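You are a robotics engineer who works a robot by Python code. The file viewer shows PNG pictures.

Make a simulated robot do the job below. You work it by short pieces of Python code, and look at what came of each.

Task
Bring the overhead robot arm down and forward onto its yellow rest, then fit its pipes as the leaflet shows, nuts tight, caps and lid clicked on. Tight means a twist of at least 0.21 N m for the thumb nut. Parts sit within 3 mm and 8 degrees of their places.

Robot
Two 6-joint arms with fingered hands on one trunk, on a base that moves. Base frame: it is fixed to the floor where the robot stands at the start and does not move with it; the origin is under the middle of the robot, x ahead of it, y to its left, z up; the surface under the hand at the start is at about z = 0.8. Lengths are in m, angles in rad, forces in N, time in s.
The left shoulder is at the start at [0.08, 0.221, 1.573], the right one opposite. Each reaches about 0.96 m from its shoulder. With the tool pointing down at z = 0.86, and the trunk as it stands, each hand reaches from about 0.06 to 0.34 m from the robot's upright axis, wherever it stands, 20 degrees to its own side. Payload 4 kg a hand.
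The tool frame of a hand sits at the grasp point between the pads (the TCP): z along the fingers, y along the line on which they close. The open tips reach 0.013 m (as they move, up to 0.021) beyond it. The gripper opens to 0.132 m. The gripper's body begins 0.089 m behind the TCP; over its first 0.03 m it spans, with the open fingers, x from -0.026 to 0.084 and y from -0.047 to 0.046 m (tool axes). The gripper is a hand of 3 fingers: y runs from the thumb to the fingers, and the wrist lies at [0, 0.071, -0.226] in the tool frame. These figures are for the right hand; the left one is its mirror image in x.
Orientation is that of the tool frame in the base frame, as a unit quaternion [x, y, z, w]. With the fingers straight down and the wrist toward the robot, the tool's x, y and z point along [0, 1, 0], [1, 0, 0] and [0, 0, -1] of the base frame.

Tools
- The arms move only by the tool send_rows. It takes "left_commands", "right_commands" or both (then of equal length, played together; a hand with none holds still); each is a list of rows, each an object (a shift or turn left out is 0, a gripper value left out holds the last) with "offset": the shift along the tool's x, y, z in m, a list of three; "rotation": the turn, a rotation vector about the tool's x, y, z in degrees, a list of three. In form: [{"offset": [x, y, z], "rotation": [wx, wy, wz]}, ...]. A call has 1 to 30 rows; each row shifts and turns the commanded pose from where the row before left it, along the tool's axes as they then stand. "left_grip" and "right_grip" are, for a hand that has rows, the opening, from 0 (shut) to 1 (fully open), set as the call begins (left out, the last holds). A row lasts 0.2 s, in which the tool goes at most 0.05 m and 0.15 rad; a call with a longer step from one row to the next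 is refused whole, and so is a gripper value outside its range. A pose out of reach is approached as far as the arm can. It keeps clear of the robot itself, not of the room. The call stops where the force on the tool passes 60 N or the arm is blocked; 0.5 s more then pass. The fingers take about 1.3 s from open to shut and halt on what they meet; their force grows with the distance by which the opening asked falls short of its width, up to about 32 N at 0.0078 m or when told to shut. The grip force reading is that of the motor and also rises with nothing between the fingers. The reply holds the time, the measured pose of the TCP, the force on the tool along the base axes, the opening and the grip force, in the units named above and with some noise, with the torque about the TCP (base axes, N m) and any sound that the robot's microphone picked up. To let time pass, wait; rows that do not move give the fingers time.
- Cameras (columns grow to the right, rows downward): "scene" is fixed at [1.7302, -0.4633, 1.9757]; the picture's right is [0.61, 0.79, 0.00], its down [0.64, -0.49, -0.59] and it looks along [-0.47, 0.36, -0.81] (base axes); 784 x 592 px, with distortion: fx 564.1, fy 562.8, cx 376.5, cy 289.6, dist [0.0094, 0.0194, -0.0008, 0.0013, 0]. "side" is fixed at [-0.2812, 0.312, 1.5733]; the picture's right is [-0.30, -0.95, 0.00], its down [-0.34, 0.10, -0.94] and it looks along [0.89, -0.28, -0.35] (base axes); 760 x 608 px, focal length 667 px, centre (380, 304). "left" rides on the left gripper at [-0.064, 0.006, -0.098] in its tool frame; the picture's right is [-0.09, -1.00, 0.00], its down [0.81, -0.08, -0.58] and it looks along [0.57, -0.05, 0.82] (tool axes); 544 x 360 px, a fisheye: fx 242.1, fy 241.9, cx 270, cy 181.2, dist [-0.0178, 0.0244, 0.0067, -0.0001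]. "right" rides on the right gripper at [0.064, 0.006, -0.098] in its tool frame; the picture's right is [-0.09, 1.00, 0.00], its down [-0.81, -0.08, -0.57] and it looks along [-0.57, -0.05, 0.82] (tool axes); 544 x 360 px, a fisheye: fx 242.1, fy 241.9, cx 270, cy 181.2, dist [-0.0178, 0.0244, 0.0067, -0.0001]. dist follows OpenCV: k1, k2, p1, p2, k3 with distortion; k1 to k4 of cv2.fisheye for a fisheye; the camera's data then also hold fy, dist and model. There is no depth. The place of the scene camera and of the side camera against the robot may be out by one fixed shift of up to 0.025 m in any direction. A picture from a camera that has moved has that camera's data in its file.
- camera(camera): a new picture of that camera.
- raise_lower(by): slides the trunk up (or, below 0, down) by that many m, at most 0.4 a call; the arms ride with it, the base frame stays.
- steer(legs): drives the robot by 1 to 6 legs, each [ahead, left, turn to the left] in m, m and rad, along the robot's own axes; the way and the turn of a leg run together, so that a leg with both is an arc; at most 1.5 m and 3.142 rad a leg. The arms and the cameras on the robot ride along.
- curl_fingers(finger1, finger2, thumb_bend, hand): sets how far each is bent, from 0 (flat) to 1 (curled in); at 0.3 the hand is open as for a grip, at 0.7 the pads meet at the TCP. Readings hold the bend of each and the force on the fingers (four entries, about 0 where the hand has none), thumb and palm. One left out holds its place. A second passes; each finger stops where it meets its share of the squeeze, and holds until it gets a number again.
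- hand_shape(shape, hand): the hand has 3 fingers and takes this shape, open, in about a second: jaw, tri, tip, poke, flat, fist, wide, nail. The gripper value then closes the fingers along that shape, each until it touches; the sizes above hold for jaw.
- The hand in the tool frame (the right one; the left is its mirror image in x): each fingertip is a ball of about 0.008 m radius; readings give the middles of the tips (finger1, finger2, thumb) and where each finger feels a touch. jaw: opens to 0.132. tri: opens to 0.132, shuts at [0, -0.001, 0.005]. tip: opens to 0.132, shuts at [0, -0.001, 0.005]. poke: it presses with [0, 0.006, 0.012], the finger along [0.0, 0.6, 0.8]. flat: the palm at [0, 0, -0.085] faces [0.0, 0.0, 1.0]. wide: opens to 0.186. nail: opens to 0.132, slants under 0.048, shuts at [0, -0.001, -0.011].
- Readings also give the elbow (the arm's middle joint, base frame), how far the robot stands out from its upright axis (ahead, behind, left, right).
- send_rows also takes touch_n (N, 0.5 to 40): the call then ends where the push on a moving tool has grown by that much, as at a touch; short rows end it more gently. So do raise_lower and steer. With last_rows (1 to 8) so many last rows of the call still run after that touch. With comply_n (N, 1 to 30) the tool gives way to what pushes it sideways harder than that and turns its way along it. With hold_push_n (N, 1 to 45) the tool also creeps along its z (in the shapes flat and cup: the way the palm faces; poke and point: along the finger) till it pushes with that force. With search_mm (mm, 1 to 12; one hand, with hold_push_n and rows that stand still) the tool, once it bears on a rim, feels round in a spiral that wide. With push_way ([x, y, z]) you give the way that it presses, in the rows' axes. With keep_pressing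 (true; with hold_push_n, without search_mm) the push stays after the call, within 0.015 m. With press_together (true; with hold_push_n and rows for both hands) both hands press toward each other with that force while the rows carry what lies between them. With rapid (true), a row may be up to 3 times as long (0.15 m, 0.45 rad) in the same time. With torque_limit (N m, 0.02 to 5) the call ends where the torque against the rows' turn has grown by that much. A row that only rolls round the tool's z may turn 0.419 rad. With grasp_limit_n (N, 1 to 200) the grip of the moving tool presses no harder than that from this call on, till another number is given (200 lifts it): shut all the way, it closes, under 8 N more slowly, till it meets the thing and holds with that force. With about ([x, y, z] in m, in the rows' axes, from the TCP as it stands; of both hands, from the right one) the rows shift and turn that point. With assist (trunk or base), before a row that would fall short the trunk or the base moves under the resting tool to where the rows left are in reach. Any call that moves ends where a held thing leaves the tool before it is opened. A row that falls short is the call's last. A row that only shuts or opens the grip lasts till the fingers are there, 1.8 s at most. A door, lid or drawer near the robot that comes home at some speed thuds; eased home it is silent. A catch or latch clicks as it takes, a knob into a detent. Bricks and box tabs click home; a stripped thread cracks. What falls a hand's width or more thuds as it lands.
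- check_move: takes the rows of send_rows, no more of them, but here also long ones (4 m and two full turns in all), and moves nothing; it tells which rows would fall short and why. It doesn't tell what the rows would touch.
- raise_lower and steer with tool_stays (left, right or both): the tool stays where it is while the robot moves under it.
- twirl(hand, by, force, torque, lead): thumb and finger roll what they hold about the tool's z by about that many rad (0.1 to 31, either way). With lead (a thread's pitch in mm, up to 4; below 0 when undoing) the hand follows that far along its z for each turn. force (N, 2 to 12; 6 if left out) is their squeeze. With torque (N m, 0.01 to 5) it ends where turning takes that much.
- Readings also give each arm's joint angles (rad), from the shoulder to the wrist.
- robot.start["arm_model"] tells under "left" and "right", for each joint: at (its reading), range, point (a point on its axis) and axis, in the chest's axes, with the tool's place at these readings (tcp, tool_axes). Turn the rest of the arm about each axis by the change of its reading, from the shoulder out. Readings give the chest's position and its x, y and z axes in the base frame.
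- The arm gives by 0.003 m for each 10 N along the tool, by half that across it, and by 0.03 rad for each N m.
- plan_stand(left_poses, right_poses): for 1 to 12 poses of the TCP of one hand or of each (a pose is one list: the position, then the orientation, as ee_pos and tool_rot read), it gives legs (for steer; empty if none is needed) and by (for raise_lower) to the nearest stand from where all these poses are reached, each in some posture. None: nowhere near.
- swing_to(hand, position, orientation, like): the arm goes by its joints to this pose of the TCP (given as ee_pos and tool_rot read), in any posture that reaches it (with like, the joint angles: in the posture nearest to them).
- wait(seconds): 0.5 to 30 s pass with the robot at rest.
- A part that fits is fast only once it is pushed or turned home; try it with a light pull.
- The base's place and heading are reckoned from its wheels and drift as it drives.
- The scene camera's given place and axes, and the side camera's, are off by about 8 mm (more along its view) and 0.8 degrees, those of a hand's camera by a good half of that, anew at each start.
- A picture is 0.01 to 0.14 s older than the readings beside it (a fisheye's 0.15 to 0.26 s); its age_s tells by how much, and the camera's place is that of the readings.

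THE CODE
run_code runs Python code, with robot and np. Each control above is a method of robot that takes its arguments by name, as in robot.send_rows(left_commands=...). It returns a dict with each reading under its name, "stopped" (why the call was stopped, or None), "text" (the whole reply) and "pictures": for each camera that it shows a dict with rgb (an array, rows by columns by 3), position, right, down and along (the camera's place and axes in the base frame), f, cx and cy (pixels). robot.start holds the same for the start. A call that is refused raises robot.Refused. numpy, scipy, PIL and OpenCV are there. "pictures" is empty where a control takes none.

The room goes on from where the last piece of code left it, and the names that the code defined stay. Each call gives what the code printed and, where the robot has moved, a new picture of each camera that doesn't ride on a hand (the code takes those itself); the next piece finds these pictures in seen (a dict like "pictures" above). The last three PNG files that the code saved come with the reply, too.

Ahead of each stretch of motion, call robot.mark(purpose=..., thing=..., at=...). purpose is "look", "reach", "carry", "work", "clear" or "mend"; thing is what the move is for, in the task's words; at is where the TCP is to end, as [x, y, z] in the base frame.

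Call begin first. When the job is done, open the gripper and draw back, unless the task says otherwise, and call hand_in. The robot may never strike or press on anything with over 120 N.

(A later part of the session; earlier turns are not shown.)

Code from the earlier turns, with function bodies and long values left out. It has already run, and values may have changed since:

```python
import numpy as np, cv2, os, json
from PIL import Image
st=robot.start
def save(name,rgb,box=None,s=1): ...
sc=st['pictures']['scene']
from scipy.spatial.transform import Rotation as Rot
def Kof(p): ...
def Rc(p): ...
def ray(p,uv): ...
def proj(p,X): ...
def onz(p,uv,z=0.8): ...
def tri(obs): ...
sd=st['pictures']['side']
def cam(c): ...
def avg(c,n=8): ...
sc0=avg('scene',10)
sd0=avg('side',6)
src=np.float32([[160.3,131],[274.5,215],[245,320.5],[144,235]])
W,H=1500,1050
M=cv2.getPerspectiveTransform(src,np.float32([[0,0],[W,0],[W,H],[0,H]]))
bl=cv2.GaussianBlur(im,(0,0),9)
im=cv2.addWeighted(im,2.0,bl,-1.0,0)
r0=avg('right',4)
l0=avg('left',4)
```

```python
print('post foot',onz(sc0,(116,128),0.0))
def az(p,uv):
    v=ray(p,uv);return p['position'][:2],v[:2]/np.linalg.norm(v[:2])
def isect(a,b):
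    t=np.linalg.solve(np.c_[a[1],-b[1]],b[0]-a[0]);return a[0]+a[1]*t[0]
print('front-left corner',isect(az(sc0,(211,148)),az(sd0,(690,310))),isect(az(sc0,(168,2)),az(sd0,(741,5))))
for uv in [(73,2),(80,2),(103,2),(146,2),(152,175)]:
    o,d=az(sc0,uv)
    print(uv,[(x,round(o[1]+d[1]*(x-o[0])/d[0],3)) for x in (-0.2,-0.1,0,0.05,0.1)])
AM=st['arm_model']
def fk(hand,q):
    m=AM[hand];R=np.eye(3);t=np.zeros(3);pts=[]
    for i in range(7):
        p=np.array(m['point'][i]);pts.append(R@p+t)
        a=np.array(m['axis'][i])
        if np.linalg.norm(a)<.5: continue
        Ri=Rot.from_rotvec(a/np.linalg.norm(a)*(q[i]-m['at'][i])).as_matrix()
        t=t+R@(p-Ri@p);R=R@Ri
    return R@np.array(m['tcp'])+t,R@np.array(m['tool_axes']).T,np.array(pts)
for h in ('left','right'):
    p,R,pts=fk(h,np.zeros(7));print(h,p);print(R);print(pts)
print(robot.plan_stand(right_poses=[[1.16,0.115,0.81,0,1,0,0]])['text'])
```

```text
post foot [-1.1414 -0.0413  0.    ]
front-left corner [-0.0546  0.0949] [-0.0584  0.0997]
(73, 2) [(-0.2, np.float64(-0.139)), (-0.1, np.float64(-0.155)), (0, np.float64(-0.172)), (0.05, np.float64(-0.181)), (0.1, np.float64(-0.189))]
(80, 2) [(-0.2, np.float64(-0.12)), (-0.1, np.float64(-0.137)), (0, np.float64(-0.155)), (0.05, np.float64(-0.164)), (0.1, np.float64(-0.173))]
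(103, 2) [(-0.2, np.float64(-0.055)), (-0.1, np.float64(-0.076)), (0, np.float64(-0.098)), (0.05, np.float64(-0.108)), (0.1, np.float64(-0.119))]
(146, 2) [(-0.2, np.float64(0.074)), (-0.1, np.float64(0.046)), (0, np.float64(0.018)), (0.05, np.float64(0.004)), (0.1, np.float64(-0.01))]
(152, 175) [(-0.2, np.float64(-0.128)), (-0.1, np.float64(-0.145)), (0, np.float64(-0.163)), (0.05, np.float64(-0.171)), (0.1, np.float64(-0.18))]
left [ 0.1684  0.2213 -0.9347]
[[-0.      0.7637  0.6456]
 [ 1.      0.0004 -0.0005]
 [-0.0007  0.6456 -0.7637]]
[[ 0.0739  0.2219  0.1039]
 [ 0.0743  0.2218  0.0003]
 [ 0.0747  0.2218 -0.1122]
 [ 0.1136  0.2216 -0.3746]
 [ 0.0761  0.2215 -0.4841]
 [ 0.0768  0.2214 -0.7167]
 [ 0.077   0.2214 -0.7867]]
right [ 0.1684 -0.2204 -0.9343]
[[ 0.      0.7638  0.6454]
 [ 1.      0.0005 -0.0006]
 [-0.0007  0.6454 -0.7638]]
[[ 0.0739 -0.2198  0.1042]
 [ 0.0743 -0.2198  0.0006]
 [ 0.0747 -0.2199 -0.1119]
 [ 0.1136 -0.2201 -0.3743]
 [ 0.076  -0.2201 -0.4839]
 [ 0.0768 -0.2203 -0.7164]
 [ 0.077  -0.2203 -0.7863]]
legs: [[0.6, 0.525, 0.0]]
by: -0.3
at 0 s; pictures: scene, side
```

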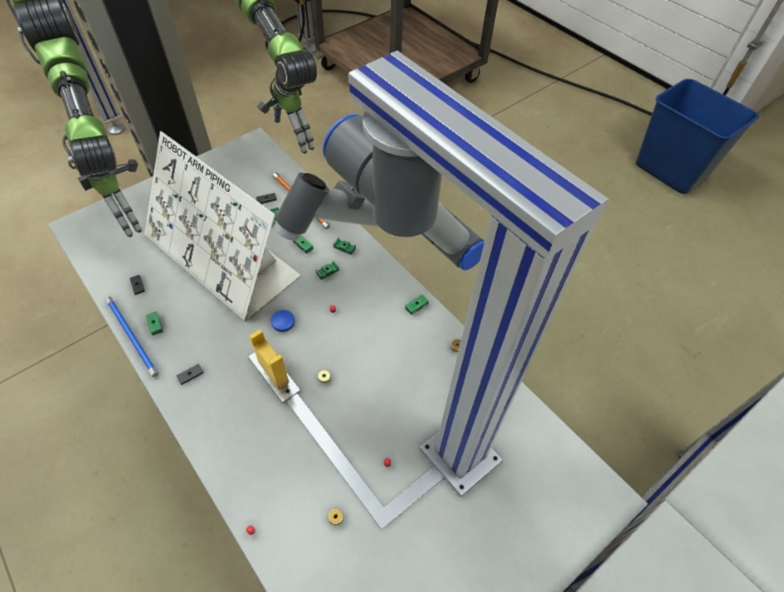

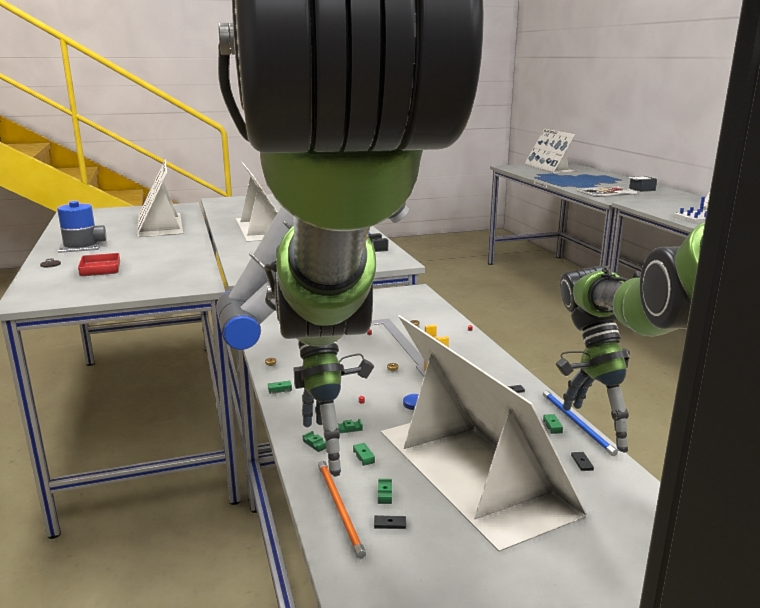

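```python
from scipy.optimize import least_squares
from scipy.spatial.transform import Slerp, RotationSpline
from scipy.interpolate import CubicSpline, PchipInterpolator
S={'last':st}
def upd(r):
    if 'left_ee_pos' in r: S['last']=r
    return r
def pose(h,r=None):
    r=r or S['last'];return np.array(r[h+'_ee_pos'],float),Rot.from_quat(r[h+'_tool_rot']).as_matrix()
def chest(r=None):
    r=r or S['last'];return np.array(r['chest position'],float),np.array(r['chest axes'],float).T
def chest_at(x,y,th,z):
    Rz=Rot.from_euler('z',th).as_matrix();R0=np.array(st['chest axes']).T
    return np.array([x,y,0])+Rz@np.array([0.0077,-0.0007,z]),Rz@R0
def Rdown(yaw_deg,tilt=0,tiltdir=None):
    # tool z down, tool y (thumb->fingers) at world azimuth yaw; z leans by tilt toward azimuth tiltdir
    a=np.radians(yaw_deg);y=np.array([np.cos(a),np.sin(a),0]);z=np.array([0,0,-1.]);R=np.c_[np.cross(y,z),y,z]
    if tilt:
        b=np.radians(tiltdir);d=np.array([np.cos(b),np.sin(b),0]);ax=np.cross(z,d)
        R=Rot.from_rotvec(ax*np.radians(tilt)).as_matrix()@R
    return R
def rodr(a,t):
    K=np.array([[0,-a[2],a[1]],[a[2],0,-a[0]],[-a[1],a[0],0]]);return np.eye(3)+np.sin(t)*K+(1-np.cos(t))*K@K
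_M={h:(np.array(AM[h]['point']),np.array([np.array(a)/max(np.linalg.norm(a),1e-9) for a in AM[h]['axis']]),np.array(AM[h]['at']),np.array(AM[h]['tcp']),Rot.from_matrix(np.array(AM[h]['tool_axes']).T).as_matrix(),np.array(AM[h]['range'])) for h in ('left','right')}
IDX=[0,1,3,4,5,6]
def fk2(h,q):
    P,A,at,tcp,TR,_=_M[h];R=np.eye(3);t=np.zeros(3);pts=[];axs=[]
    for i in range(7):
        pts.append(R@P[i]+t);axs.append(R@A[i])
        if i==2: continue
        Ri=rodr(A[i],q[i]-at[i]);t=t+R@(P[i]-Ri@P[i]);R=R@Ri
    return R@tcp+t,R@TR,np.array(pts),np.array(axs)
def ik(h,p,R,q0,ch=None,it=60):
    cp,cR=ch or chest();pl=cR.T@(np.array(p)-cp);Rl=cR.T@R;q=np.array(q0,float).copy();rg=_M[h][5]
    for _ in range(it):
        pp,RR,pts,axs=fk2(h,q);e=np.r_[pl-pp,0.3*Rot.from_matrix(Rl@RR.T).as_rotvec()]
        if np.linalg.norm(e)<1e-4: break
        J=np.array([np.r_[np.cross(axs[i],pp-pts[i]),0.3*axs[i]] for i in IDX]).T
        dq=J.T@np.linalg.solve(J@J.T+1e-4*np.eye(6),e);m=np.abs(dq).max()
        if m>0.3:dq*=0.3/m
        q[IDX]+=dq;q=np.clip(q,rg[:,0],rg[:,1]);q[3]=max(q[3],0.25)
    pp,RR,pts,axs=fk2(h,q);e=np.r_[pl-pp,0.3*Rot.from_matrix(Rl@RR.T).as_rotvec()]
    return q,np.linalg.norm(e),pts@cR.T+cp
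def path(p0,R0,wps,v=0.035,w=0.11,n=None,ease=True):
    """smooth path through waypoints [(p,R),..]; returns list of poses"""
    Ps=[np.array(p0,float)]+[np.array(p,float) for p,_ in wps];Rs=[R0]+[R for _,R in wps]
    d=[max(np.linalg.norm(Ps[i+1]-Ps[i])/v,Rot.from_matrix(Rs[i].T@Rs[i+1]).magnitude()/w,1e-3) for i in range(len(wps))]
    T=np.r_[0,np.cumsum(d)]
    fp=PchipInterpolator(T,np.array(Ps)) if len(Ps)>2 else (lambda t:Ps[0]+np.outer(np.atleast_1d(t)/T[-1],Ps[1]-Ps[0]))
    fr=Slerp(T,Rot.from_matrix(np.array(Rs)))
    N=n or max(1,int(np.ceil(T[-1]+(1.5 if ease and T[-1]>1 else 0))))
    while True:
        wt=np.ones(N)
        if ease and N>=4: wt[0]=0.5;wt[-1]=0.35;wt[-2]=0.75
        t=np.clip(np.cumsum(wt)/wt.sum()*T[-1],0,T[-1])
        out=list(zip(fp(t),fr(t).as_matrix()))
        pp=[(Ps[0],R0)]+out
        ok=all(np.linalg.norm(b[0]-a[0])<0.049 and Rot.from_matrix(a[1].T@b[1]).magnitude()<0.148 for a,b in zip(pp,pp[1:]))
        if ok or n: return out
        N+=1
def rows(p0,R0,poses):
    out=[];p,R=p0,R0
    for pn,Rn in poses:
        out.append({'offset':[float(x) for x in R.T@(pn-p)],'rotation':[float(x) for x in np.degrees(Rot.from_matrix(R.T@Rn).as_rotvec())]});p,R=pn,Rn
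    return out
def trace(h,poses,q0=None,ch=None):
    q=np.array(S['last'][h+'_joint angles'] if q0 is None else q0,float);res=[]
    for p,R in poses:
        q,e,pts=ik(h,p,R,q,ch);res.append((q.copy(),e,pts))
    return res
def show(r,hs=('left','right')):
    print('t',r.get('time'),'stopped:',r['stopped'],'base',r.get('robot x, y, heading'),'chest z',r['chest position'][2])
    for h in hs:
        p,R=pose(h,r);print(h,'p',p,'z',R[:,2].round(3),'yaw',round(np.degrees(np.arctan2(R[1,1],R[0,1])),1),'F',r[h+'_contact_force'],'M',r[h+'_moment'],'w',r[h+'_width'],'g',r[h+'_grasp_force'],'ff',r[h+'_finger forces'],'q',r[h+'_joint angles'])
    known=set(st.keys())
    for k in r:
        if k not in known: print('  ',k,':',r[k])
pl,Rl=pose('left');pr,Rr=pose('right')
wl=[(np.array([0.50,0.20,1.13]),Rdown(-90,15,0))]
wr=[(np.array([0.52,-0.21,1.20]),Rdown(90,35,0))]
PL=path(pl,Rl,wl);PR=path(pr,Rr,[(np.array([0.54,-0.37,1.10]),Rdown(40,15,0))]+wr)
print(len(PL),len(PR))
for h,P in (('left',PL),('right',PR)):
    for (p,R),(q,e,pts) in list(zip(P,trace(h,P)))[::2]: print(h,p.round(3),q.round(2),round(e,4),pts[3].round(2))
print('flange',tri([(sc0,(287,230)),(sd0,(400,215))]))
```

```text
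16 17
left [0.616 0.131 0.99 ] [-0.16  0.76  0.    0.59  0.07 -2.01  0.11] 0.0132 [0.36 0.18 1.33]
left [0.6   0.141 1.01 ] [-0.18  0.62  0.    0.93 -0.1  -2.01 -0.11] 0.0776 [0.32 0.18 1.29]
left [0.583 0.151 1.03 ] [-0.21  0.51  0.    1.18 -0.3  -2.01 -0.37] 0.1084 [0.29 0.18 1.26]
left [0.567 0.16  1.05 ] [-0.23  0.42  0.    1.39 -0.49 -2.01 -0.66] 0.1113 [0.26 0.18 1.24]
left [0.55  0.17  1.069] [-0.25  0.33  0.    1.57 -0.64 -2.01 -0.93] 0.0926 [0.23 0.18 1.23]
left [0.534 0.18  1.089] [-0.26  0.24  0.    1.74 -0.75 -2.01 -1.17] 0.0603 [0.2  0.19 1.22]
left [0.517 0.19  1.109] [-0.26  0.15  0.    1.9  -0.8  -2.01 -1.39] 0.0206 [0.17 0.2  1.21]
left [0.503 0.198 1.127] [-0.25  0.08  0.    2.03 -0.81 -1.96 -1.57] 0.0 [0.15 0.2  1.2 ]
right [ 0.578 -0.356  0.969] [ 0.23  0.62  0.    0.79 -0.2  -2.01 -0.31] 0.0215 [ 0.32 -0.28  1.29]
right [ 0.564 -0.365  1.016] [ 0.22  0.46  0.    1.21 -0.37 -2.01 -0.6 ] 0.0675 [ 0.28 -0.27  1.25]
right [ 0.551 -0.369  1.058] [ 0.22  0.36  0.    1.49 -0.5  -2.01 -0.87] 0.0715 [ 0.25 -0.26  1.23]
right [ 0.541 -0.37   1.094] [ 0.22  0.29  0.    1.7  -0.57 -2.01 -1.1 ] 0.0522 [ 0.22 -0.25  1.22]
right [ 0.535 -0.363  1.123] [ 0.19  0.22  0.    1.87 -0.64 -2.01 -1.27] 0.0207 [ 0.2  -0.24  1.21]
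right [ 0.529 -0.337  1.15 ] [ 0.12  0.14  0.    2.03 -0.69 -1.98 -1.38] 0.0 [ 0.17 -0.23  1.21]
right [ 0.524 -0.295  1.173] [-0.    0.07  0.    2.16 -0.74 -1.9  -1.45] 0.0 [ 0.14 -0.22  1.2 ]
right [ 0.521 -0.242  1.192] [-0.16  0.01  0.    2.25 -0.8  -1.82 -1.48] 0.0 [ 0.12 -0.21  1.2 ]
right [ 0.52 -0.21  1.2 ] [-0.26 -0.01  0.    2.27 -0.84 -1.77 -1.48] 0.0 [ 0.11 -0.21  1.2 ]
flange (array([ 1.104 , -0.1723,  1.233 ]), [0.0059, 0.0059])
at 0 s; pictures: none, as the robot has not moved
```

```python
def jpath(h,qs,pend=None,Rend=None,n=None,v=0.04,w=0.125,ch=None,q0=None,start=None):
    cp,cR=ch or chest();q0=np.array(S['last'][h+'_joint angles'] if q0 is None else q0,float)
    Q=np.array([q0]+list(qs));p0,R0=start or pose(h)
    def F(q):
        p,R,_,_=fk2(h,q);return cR@p+cp,cR@R
    d=[np.abs(Q[i+1]-Q[i]).max()+1e-3 for i in range(len(qs))];T=np.r_[0,np.cumsum(d)]
    fq=PchipInterpolator(T,Q) if len(Q)>2 else (lambda t:Q[0]+(t/T[-1])*(Q[1]-Q[0]))
    ts=np.linspace(0,T[-1],80);D=[F(fq(t)) for t in ts]
    e0=p0-D[0][0];r0_=Rot.from_matrix(R0@D[0][1].T).as_rotvec()
    e1=(np.array(pend)-D[-1][0]) if pend is not None else e0
    r1_=Rot.from_matrix(Rend@D[-1][1].T).as_rotvec() if Rend is not None else r0_
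    wps=[]
    for t,(p,R) in zip(ts[1:],D[1:]):
        s=t/T[-1];wps.append((p+e0*(1-s)+e1*s,Rot.from_rotvec(r0_*(1-s)+r1_*s).as_matrix()@R))
    return path(p0,R0,wps,v=v,w=w,n=n)
ql,e,_=ik('left',*wl[0],[-0.25,0.08,0,2.03,-0.81,-1.96,-1.57]);print(ql,e)
wl=[(np.array([0.54,0.20,1.15]),Rdown(-90,22,0))]
ql,e,_=ik('left',*wl[0],ql);print(ql,e)
wr=[(np.array([0.56,-0.26,1.22]),Rdown(90,45,0))]
qr,e,_=ik('right',*wr[0],[-0.26,0,0,2.2,-0.84,-1.77,-1.48]);print(qr,e)
PL=jpath('left',[ql],*wl[0]);PR=jpath('right',[qr],*wr[0]);n=max(len(PL),len(PR));print(n)
PL=jpath('left',[ql],*wl[0],n=n);PR=jpath('right',[qr],*wr[0],n=n)
for h,P in (('left',PL),('right',PR)):
    for (p,R),(q,e,pts) in list(zip(P,trace(h,P)))[::2]: print(h,p.round(3),(p+R@[0,.08,0]).round(3),(p+R@[0,-.08,0]).round(3),q.round(2),round(e,4))
print(robot.check_move(left_commands=rows(pl,Rl,PL),right_commands=rows(pr,Rr,PR))['text'])
```

```text
[-0.249   0.0642  0.      2.0612 -0.8045 -1.94   -1.6023] 4.270572066998858e-07
[-0.2402  0.1111  0.      2.04   -0.8074 -1.8589 -1.5487] 8.489737914067174e-06
[-0.0973 -0.0203  0.      2.2634 -0.7653 -1.535  -1.4412] 1.834669708269232e-07
16
left [0.625 0.128 0.985] [0.705 0.125 0.988] [0.545 0.132 0.983] [-0.15  0.8   0.    0.52  0.08 -1.98  0.11] 0.0
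left [0.641 0.127 0.99 ] [0.717 0.108 1.002] [0.564 0.146 0.978] [-0.16  0.7   0.    0.73 -0.03 -1.97 -0.1 ] 0.0
left [0.649 0.127 1.002] [0.718 0.093 1.022] [0.579 0.162 0.982] [-0.17  0.61  0.    0.93 -0.14 -1.96 -0.31] 0.0
left [0.648 0.13  1.019] [0.706 0.081 1.044] [0.59  0.179 0.994] [-0.19  0.52  0.    1.14 -0.26 -1.95 -0.53] 0.0
left [0.638 0.137 1.042] [0.682 0.076 1.068] [0.593 0.198 1.017] [-0.2   0.42  0.    1.34 -0.39 -1.93 -0.76] 0.0
left [0.618 0.15  1.071] [0.647 0.079 1.093] [0.588 0.221 1.049] [-0.21  0.33  0.    1.56 -0.52 -1.91 -1.  ] 0.0
left [0.586 0.17  1.106] [0.601 0.092 1.119] [0.572 0.247 1.093] [-0.22  0.23  0.    1.79 -0.65 -1.89 -1.26] 0.0
left [0.549 0.194 1.142] [0.551 0.114 1.145] [0.547 0.274 1.14 ] [-0.24  0.13  0.    2.   -0.78 -1.86 -1.5 ] 0.0
right [ 0.589 -0.35   0.958] [ 0.669 -0.346  0.961] [ 0.51  -0.354  0.955] [ 0.22  0.66  0.    0.69 -0.18 -1.99 -0.28] 0.0
right [ 0.614 -0.338  0.97 ] [ 0.69  -0.318  0.984] [ 0.538 -0.357  0.956] [ 0.18  0.56  0.    0.91 -0.26 -1.93 -0.44] 0.0
right [ 0.631 -0.323  0.991] [ 0.699 -0.288  1.014] [ 0.562 -0.357  0.969] [ 0.13  0.47  0.    1.13 -0.34 -1.87 -0.59] 0.0
right [ 0.639 -0.307  1.021] [ 0.696 -0.257  1.048] [ 0.582 -0.356  0.994] [ 0.09  0.38  0.    1.34 -0.42 -1.81 -0.75] 0.0
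right [ 0.636 -0.291  1.059] [ 0.679 -0.229  1.086] [ 0.593 -0.352  1.032] [ 0.05  0.28  0.    1.56 -0.5  -1.75 -0.91] 0.0
right [ 0.623 -0.276  1.104] [ 0.651 -0.205  1.127] [ 0.595 -0.348  1.081] [ 0.    0.19  0.    1.78 -0.58 -1.68 -1.08] 0.0
right [ 0.599 -0.265  1.157] [ 0.612 -0.188  1.171] [ 0.586 -0.343  1.143] [-0.05  0.09  0.    2.01 -0.67 -1.61 -1.25] 0.0
right [ 0.567 -0.26   1.209] [ 0.569 -0.18   1.211] [ 0.566 -0.34   1.206] [-0.09 -0.    0.    2.22 -0.75 -1.55 -1.41] 0.0
every row is in reach
left fingertips at the last pose, as now bent (base frame): [[0.528, 0.127, 1.143], [0.55, 0.127, 1.152], [0.539, 0.276, 1.149]]
right fingertips at the last pose, as now bent (base frame): [[0.553, -0.186, 1.209], [0.57, -0.186, 1.226], [0.56, -0.335, 1.219]]
at 0 s; pictures: scene, side
```

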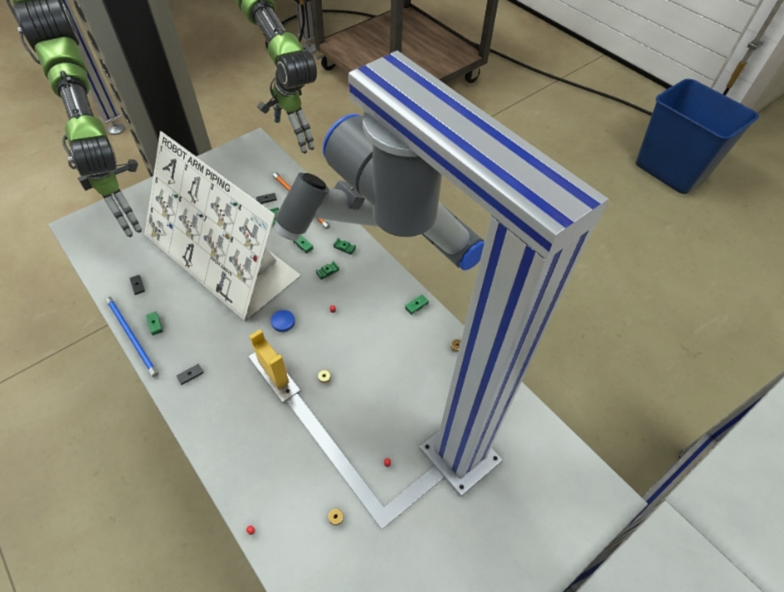

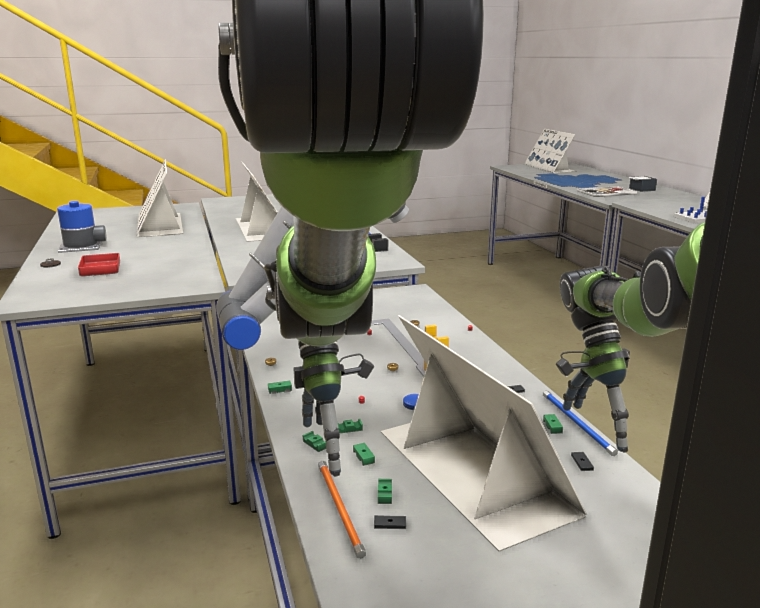

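```python
robot.mark(purpose='reach',thing='overhead robot arm',at=[1.105,-0.16,1.27])
r=upd(robot.send_rows(left_commands=rows(pl,Rl,PL),right_commands=rows(pr,Rr,PR)));show(r)
print(r['text'])
l1=avg('left',4);r1=avg('right',4)
save('l.png',l1['rgb'][::-1,::-1],None,2);save('r.png',r1['rgb'][::-1,::-1],None,2)
```

```text
t 4.5 stopped: None base [-0.0015, -0.0, -0.0] chest z 1.5722
left p [0.5365 0.2013 1.1523] z [ 0.375 -0.001 -0.927] yaw -89.8 F [-0.5, -0.2, -0.2] M [0.0, 0.0, 0.01] w 0.1317 g 0.0 ff [0.0, 0.1, 0.0, 0.0, 0.0, 0.1] q [-0.237, 0.101, 0.0, 2.059, -0.805, -1.864, -1.552]
right p [ 0.5578 -0.2574  1.2227] z [ 0.709  0.002 -0.705] yaw 90.0 F [0.0, 0.4, 0.0] M [0.03, -0.02, 0.06] w 0.1316 g 0.1 ff [0.0, 0.1, 0.0, 0.0, 0.0, 0.0] q [-0.108, -0.026, 0.0, 2.279, -0.773, -1.543, -1.44]
   left joints allow a turn about the tool's z of : [1.396, -0.175]
   right joints allow a turn about the tool's z of : [0.698, -1.396]
time: 4.5
left_ee_pos: [0.5365, 0.2013, 1.1523]
left_tool_rot: [0.982, 0.002, 0.191, 0.001]
left_contact_force: [-0.5, -0.2, -0.2]
left_moment: [0.0, 0.0, 0.01]
left_width: 0.1317
left_grasp_force: 0.0
left_shape: jaw
left_bend: [0.3, 0.3, 0.3]
left_finger forces: [0.0, 0.1, 0.0, 0.0, 0.0, 0.1]
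left_fingertips: [[-0.0114, 0.0738, 0.0048], [0.0122, 0.0746, 0.0054], [-0.0007, -0.0747, 0.0033]]
left_joint angles: [-0.237, 0.101, 0.0, 2.059, -0.805, -1.864, -1.552]
left_elbow: [0.1568, 0.2023, 1.2023]
right_ee_pos: [0.5578, -0.2574, 1.2227]
right_tool_rot: [0.0, 0.924, 0.001, 0.384]
right_contact_force: [0.0, 0.4, 0.0]
right_moment: [0.03, -0.02, 0.06]
right_width: 0.1316
right_grasp_force: 0.1
right_shape: jaw
right_bend: [0.3, 0.3, 0.3]
right_finger forces: [0.0, 0.1, 0.0, 0.0, 0.0, 0.0]
right_fingertips: [[0.0129, 0.0736, 0.0047], [-0.0118, 0.074, 0.0051], [0.0003, -0.0754, 0.004]]
right_joint angles: [-0.108, -0.026, 0.0, 2.279, -0.773, -1.543, -1.44]
right_elbow: [0.1075, -0.2204, 1.1967]
left joints allow a turn about the tool's z of: [1.396, -0.175]
right joints allow a turn about the tool's z of: [0.698, -1.396]
trunk travel left (down, up): [-0.825, 0.015]
robot x, y, heading: [-0.0015, -0.0, -0.0]
stands out: [0.582, 0.29, 0.307, 0.344]
chest position: [0.0028, -0.0008, 1.5722]
chest axes: [[1.0, 0.0, -0.0018], [0.0, 1.0, 0.0002], [0.0018, -0.0002, 1.0]]
at 4 s; pictures: scene, side, l.png, r.png
```

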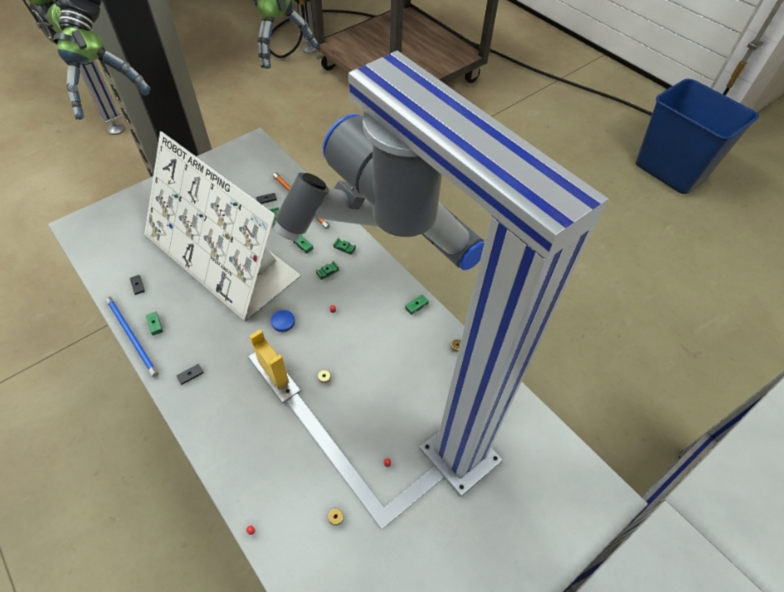

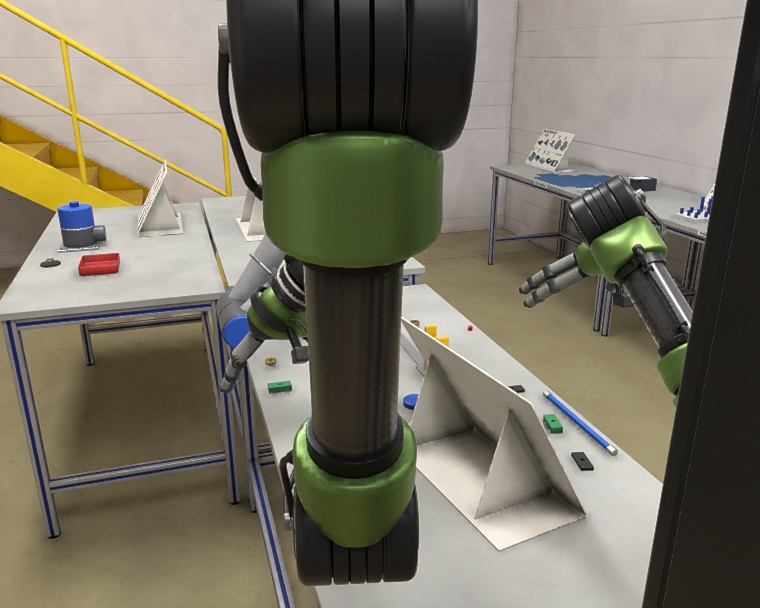

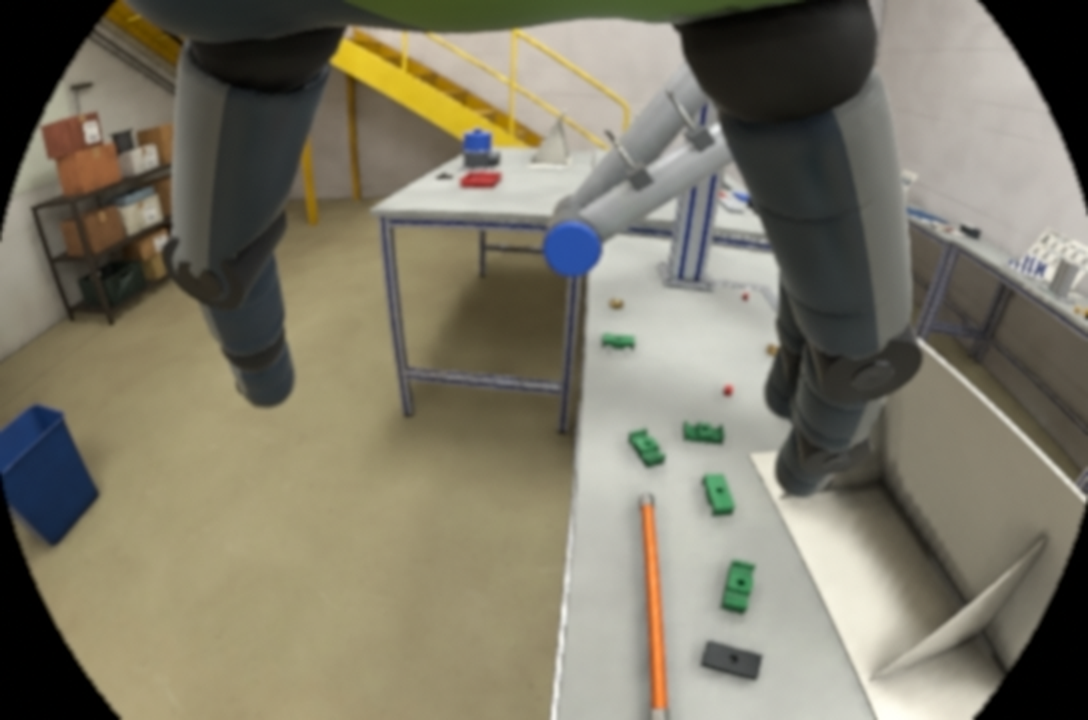

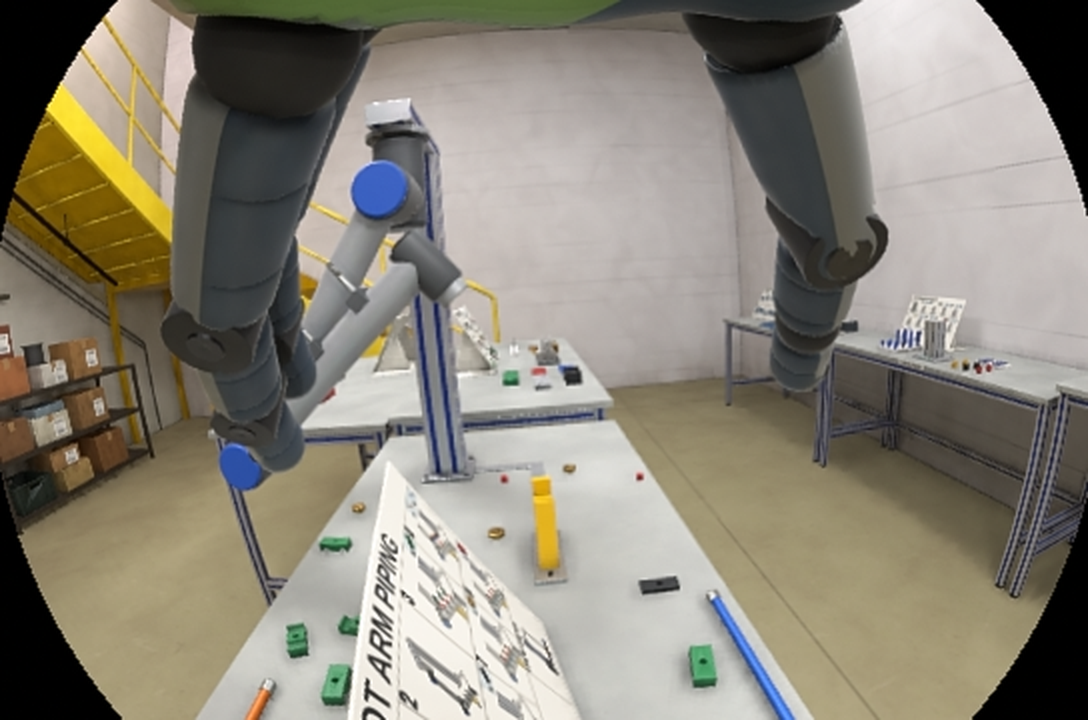

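```python
robot.mark(purpose='reach',thing='overhead robot arm',at=[1.16,-0.44,1.22])
r=upd(robot.steer(legs=[[-0.08,-0.5,0],[0,-0.785,1.571],[0,-0.47,0]]));show(r)
l2=avg('left',4);r2=avg('right',4);sc2=avg('scene',4);sd2=avg('side',4)
save('l.png',l2['rgb'][::-1,::-1],None,2.5);save('r.png',r2['rgb'][::-1,::-1],None,2.5)
```

```text
t 14.1 stopped: None base [0.8949, -1.0119, 1.586] chest z 1.5731
left p [ 0.6882 -0.4741  1.1528] z [-0.007  0.374 -0.928] yaw 0.8 F [0.0, -0.2, 0.1] M [-0.04, 0.0, 0.03] w 0.1317 g 0.0 ff [0.0, 0.0, 0.0, 0.1, 0.1, 0.0] q [-0.234, 0.099, 0.0, 2.061, -0.806, -1.862, -1.555]
right p [ 1.1491 -0.4472  1.2224] z [-0.013  0.709 -0.705] yaw -179.2 F [0.3, -0.1, -0.6] M [0.02, 0.05, 0.03] w 0.1316 g 0.1 ff [0.0, 0.0, 0.1, 0.1, 0.0, 0.1] q [-0.11, -0.026, 0.0, 2.279, -0.773, -1.545, -1.44]
   cut short : leg 2
at 14 s; pictures: scene, side, l.png, r.png
```

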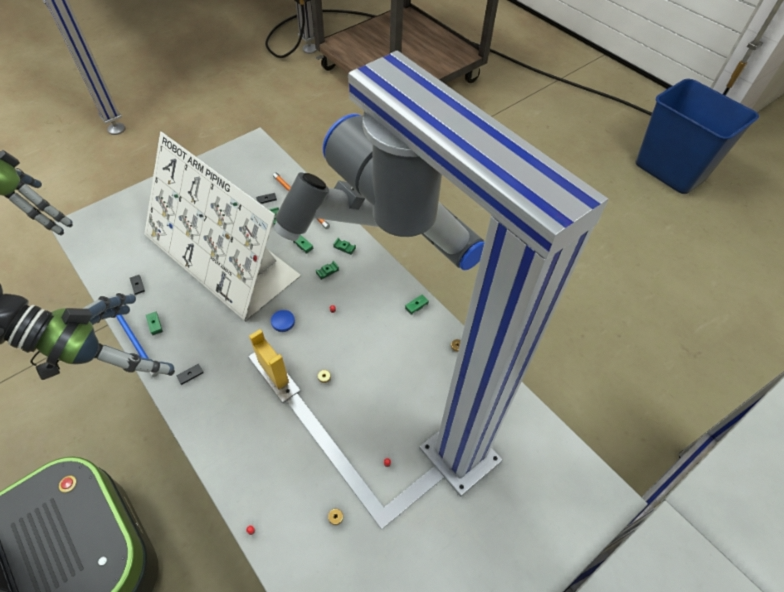

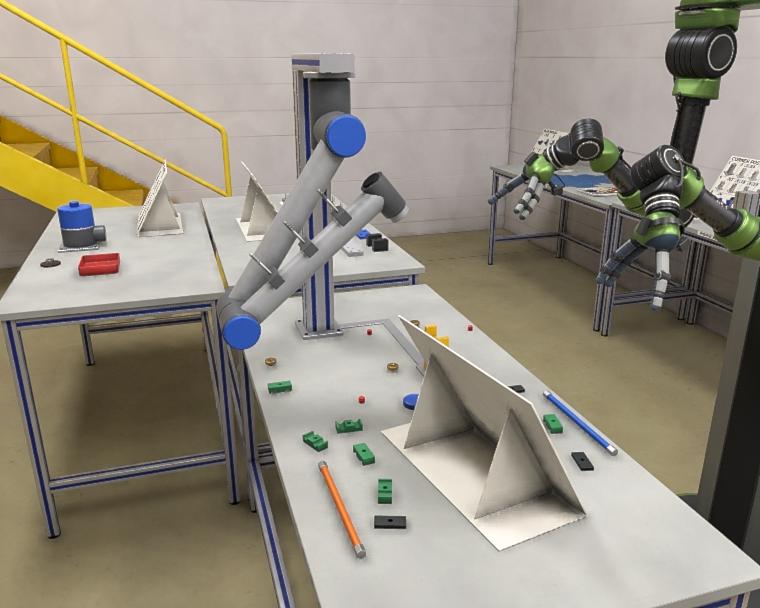

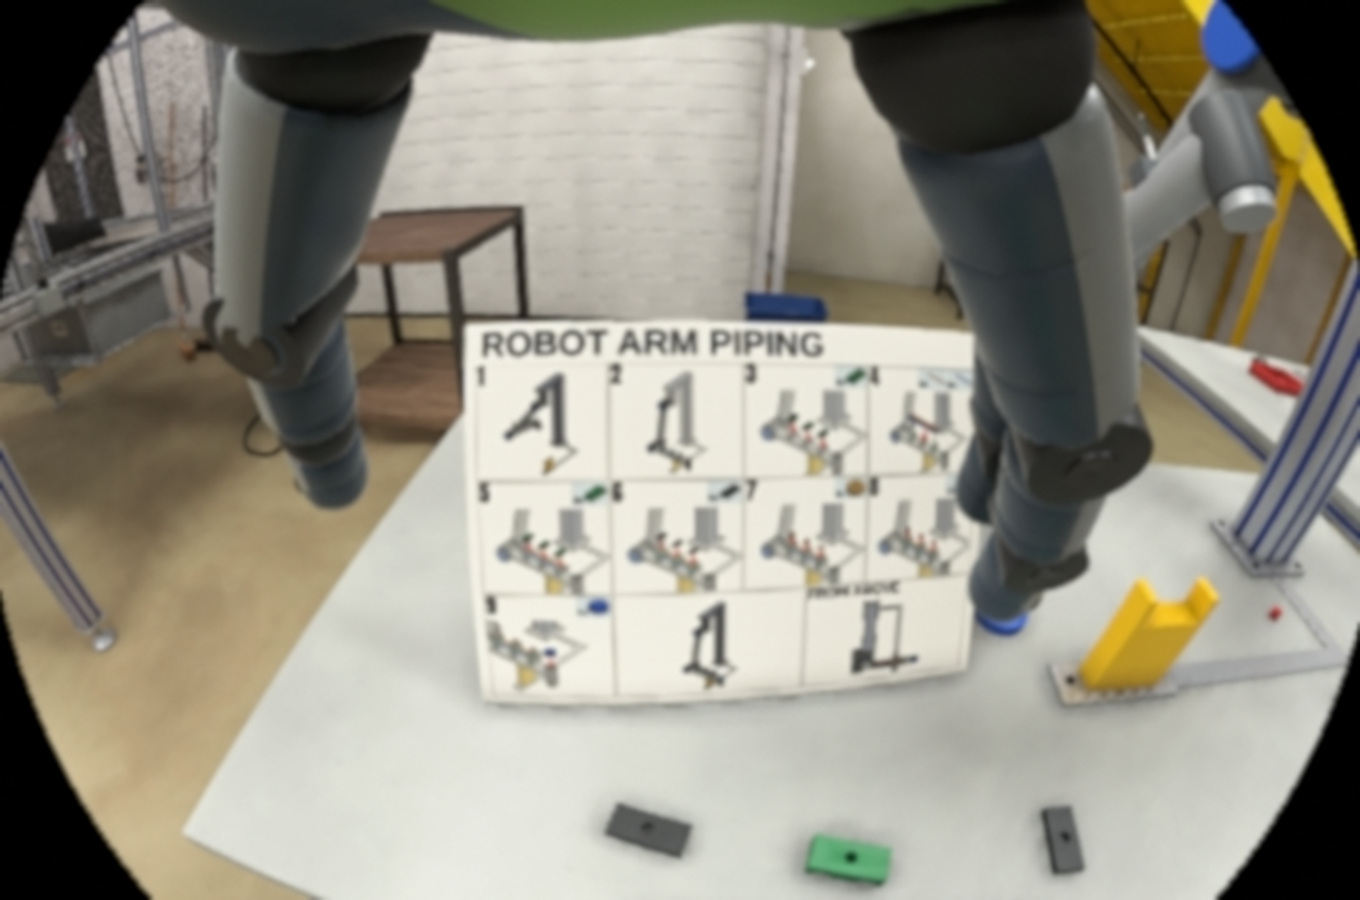

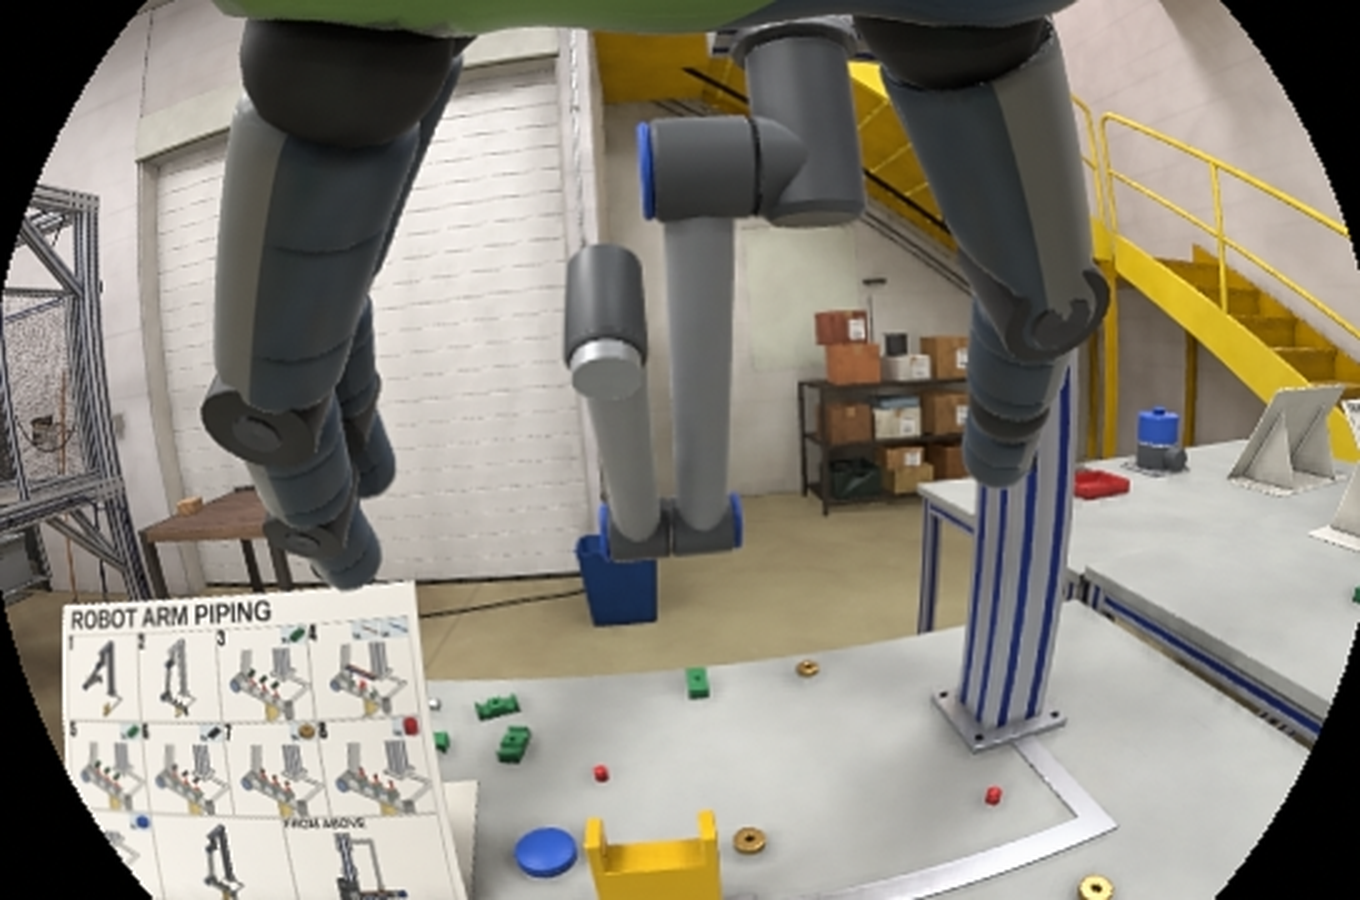

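```python
print(r['text'])
def zoom(p,box,s,name,flip=False,grid=10,marks=None):
    x0,y0,x1,y1=[int(round(b)) for b in box];rgb=p['rgb'] if isinstance(p,dict) else p
    im=np.array(Image.fromarray(rgb).crop((x0,y0,x1,y1)).resize(((x1-x0)*s,(y1-y0)*s),Image.BICUBIC))
    if flip: im=np.ascontiguousarray(im[::-1,::-1])
    def T(u,v):
        X=(u-x0+0.5)*s-0.5;Y=(v-y0+0.5)*s-0.5
        if flip: X=im.shape[1]-1-X;Y=im.shape[0]-1-Y
        return int(round(X)),int(round(Y))
    if grid:
        for u in range((x0//grid+1)*grid,x1,grid):
            X,_=T(u,y0);cv2.line(im,(X,0),(X,8),(255,0,255),1);cv2.putText(im,str(u),(X-12,20),0,0.4,(255,0,255),1,cv2.LINE_AA)
        for v in range((y0//grid+1)*grid,y1,grid):
            _,Y=T(x0,v);cv2.line(im,(0,Y),(8,Y),(255,0,255),1);cv2.putText(im,str(v),(10,Y+4),0,0.4,(255,0,255),1,cv2.LINE_AA)
    if marks is not None:
        for m in np.array(marks).reshape(-1,2):
            if np.all(np.abs(m)<1e4): cv2.circle(im,T(*m),1,(255,0,255),-1)
    if name: Image.fromarray(im).save(name)
    return im
zoom(sd2,(210,40,450,370),4,'a.png',grid=20)
zoom(r2,(365,0,525,130),9,'r.png',flip=True,grid=0)
zoom(l2,(150,75,365,235),7,'l.png',flip=True,grid=0)
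for z in (0.2,0.3,0.4): print(z,onz(sc2,[(60,458),(90,460),(143,545),(125,585),(0,495)],z))
```

```text
time: 14.1
left_ee_pos: [0.6882, -0.4741, 1.1528]
left_tool_rot: [0.689, 0.699, 0.133, -0.136]
left_contact_force: [0.0, -0.2, 0.1]
left_moment: [-0.04, 0.0, 0.03]
left_width: 0.1317
left_grasp_force: 0.0
left_shape: jaw
left_bend: [0.3, 0.3, 0.3]
left_finger forces: [0.0, 0.0, 0.0, 0.1, 0.1, 0.0]
left_fingertips: [[-0.0114, 0.0738, 0.0048], [0.0122, 0.0746, 0.0054], [-0.0007, -0.0747, 0.0033]]
left_joint angles: [-0.234, 0.099, 0.0, 2.061, -0.806, -1.862, -1.555]
left_elbow: [0.6897, -0.8598, 1.2028]
right_ee_pos: [1.1491, -0.4472, 1.2224]
right_tool_rot: [0.657, -0.649, -0.275, -0.268]
right_contact_force: [0.3, -0.1, -0.6]
right_moment: [0.02, 0.05, 0.03]
right_width: 0.1316
right_grasp_force: 0.1
right_shape: jaw
right_bend: [0.3, 0.3, 0.3]
right_finger forces: [0.0, 0.0, 0.1, 0.1, 0.0, 0.1]
right_fingertips: [[0.0129, 0.0736, 0.0047], [-0.0118, 0.074, 0.0051], [0.0003, -0.0754, 0.004]]
right_joint angles: [-0.11, -0.026, 0.0, 2.279, -0.773, -1.545, -1.44]
right_elbow: [1.1132, -0.8995, 1.199]
trunk travel left (down, up): [-0.825, 0.015]
robot x, y, heading: [0.8949, -1.0119, 1.586]
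stands out: [0.582, 0.29, 0.301, 0.348]
chest position: [0.9009, -1.0058, 1.5731]
chest axes: [[-0.0121, 0.9999, -0.0019], [-0.9999, -0.0121, 0.0039], [0.0039, 0.0019, 1.0]]
cut short: leg 2
0.2 [[ 0.617  -0.8777  0.2   ]
 [ 0.6817 -0.8054  0.2   ]
 [ 1.0216 -0.7772  0.2   ]
 [ 1.0885 -0.8594  0.2   ]
 [ 0.6196 -1.0593  0.2   ]]
0.3 [[ 0.6797 -0.8543  0.3   ]
 [ 0.7407 -0.7862  0.3   ]
 [ 1.0615 -0.7595  0.3   ]
 [ 1.1246 -0.8371  0.3   ]
 [ 0.6821 -1.0257  0.3   ]]
0.4 [[ 0.7424 -0.831   0.4   ]
 [ 0.7998 -0.7669  0.4   ]
 [ 1.1014 -0.7418  0.4   ]
 [ 1.1608 -0.8148  0.4   ]
 [ 0.7447 -0.9921  0.4   ]]
at 14 s; pictures: a.png, r.png, l.png
```

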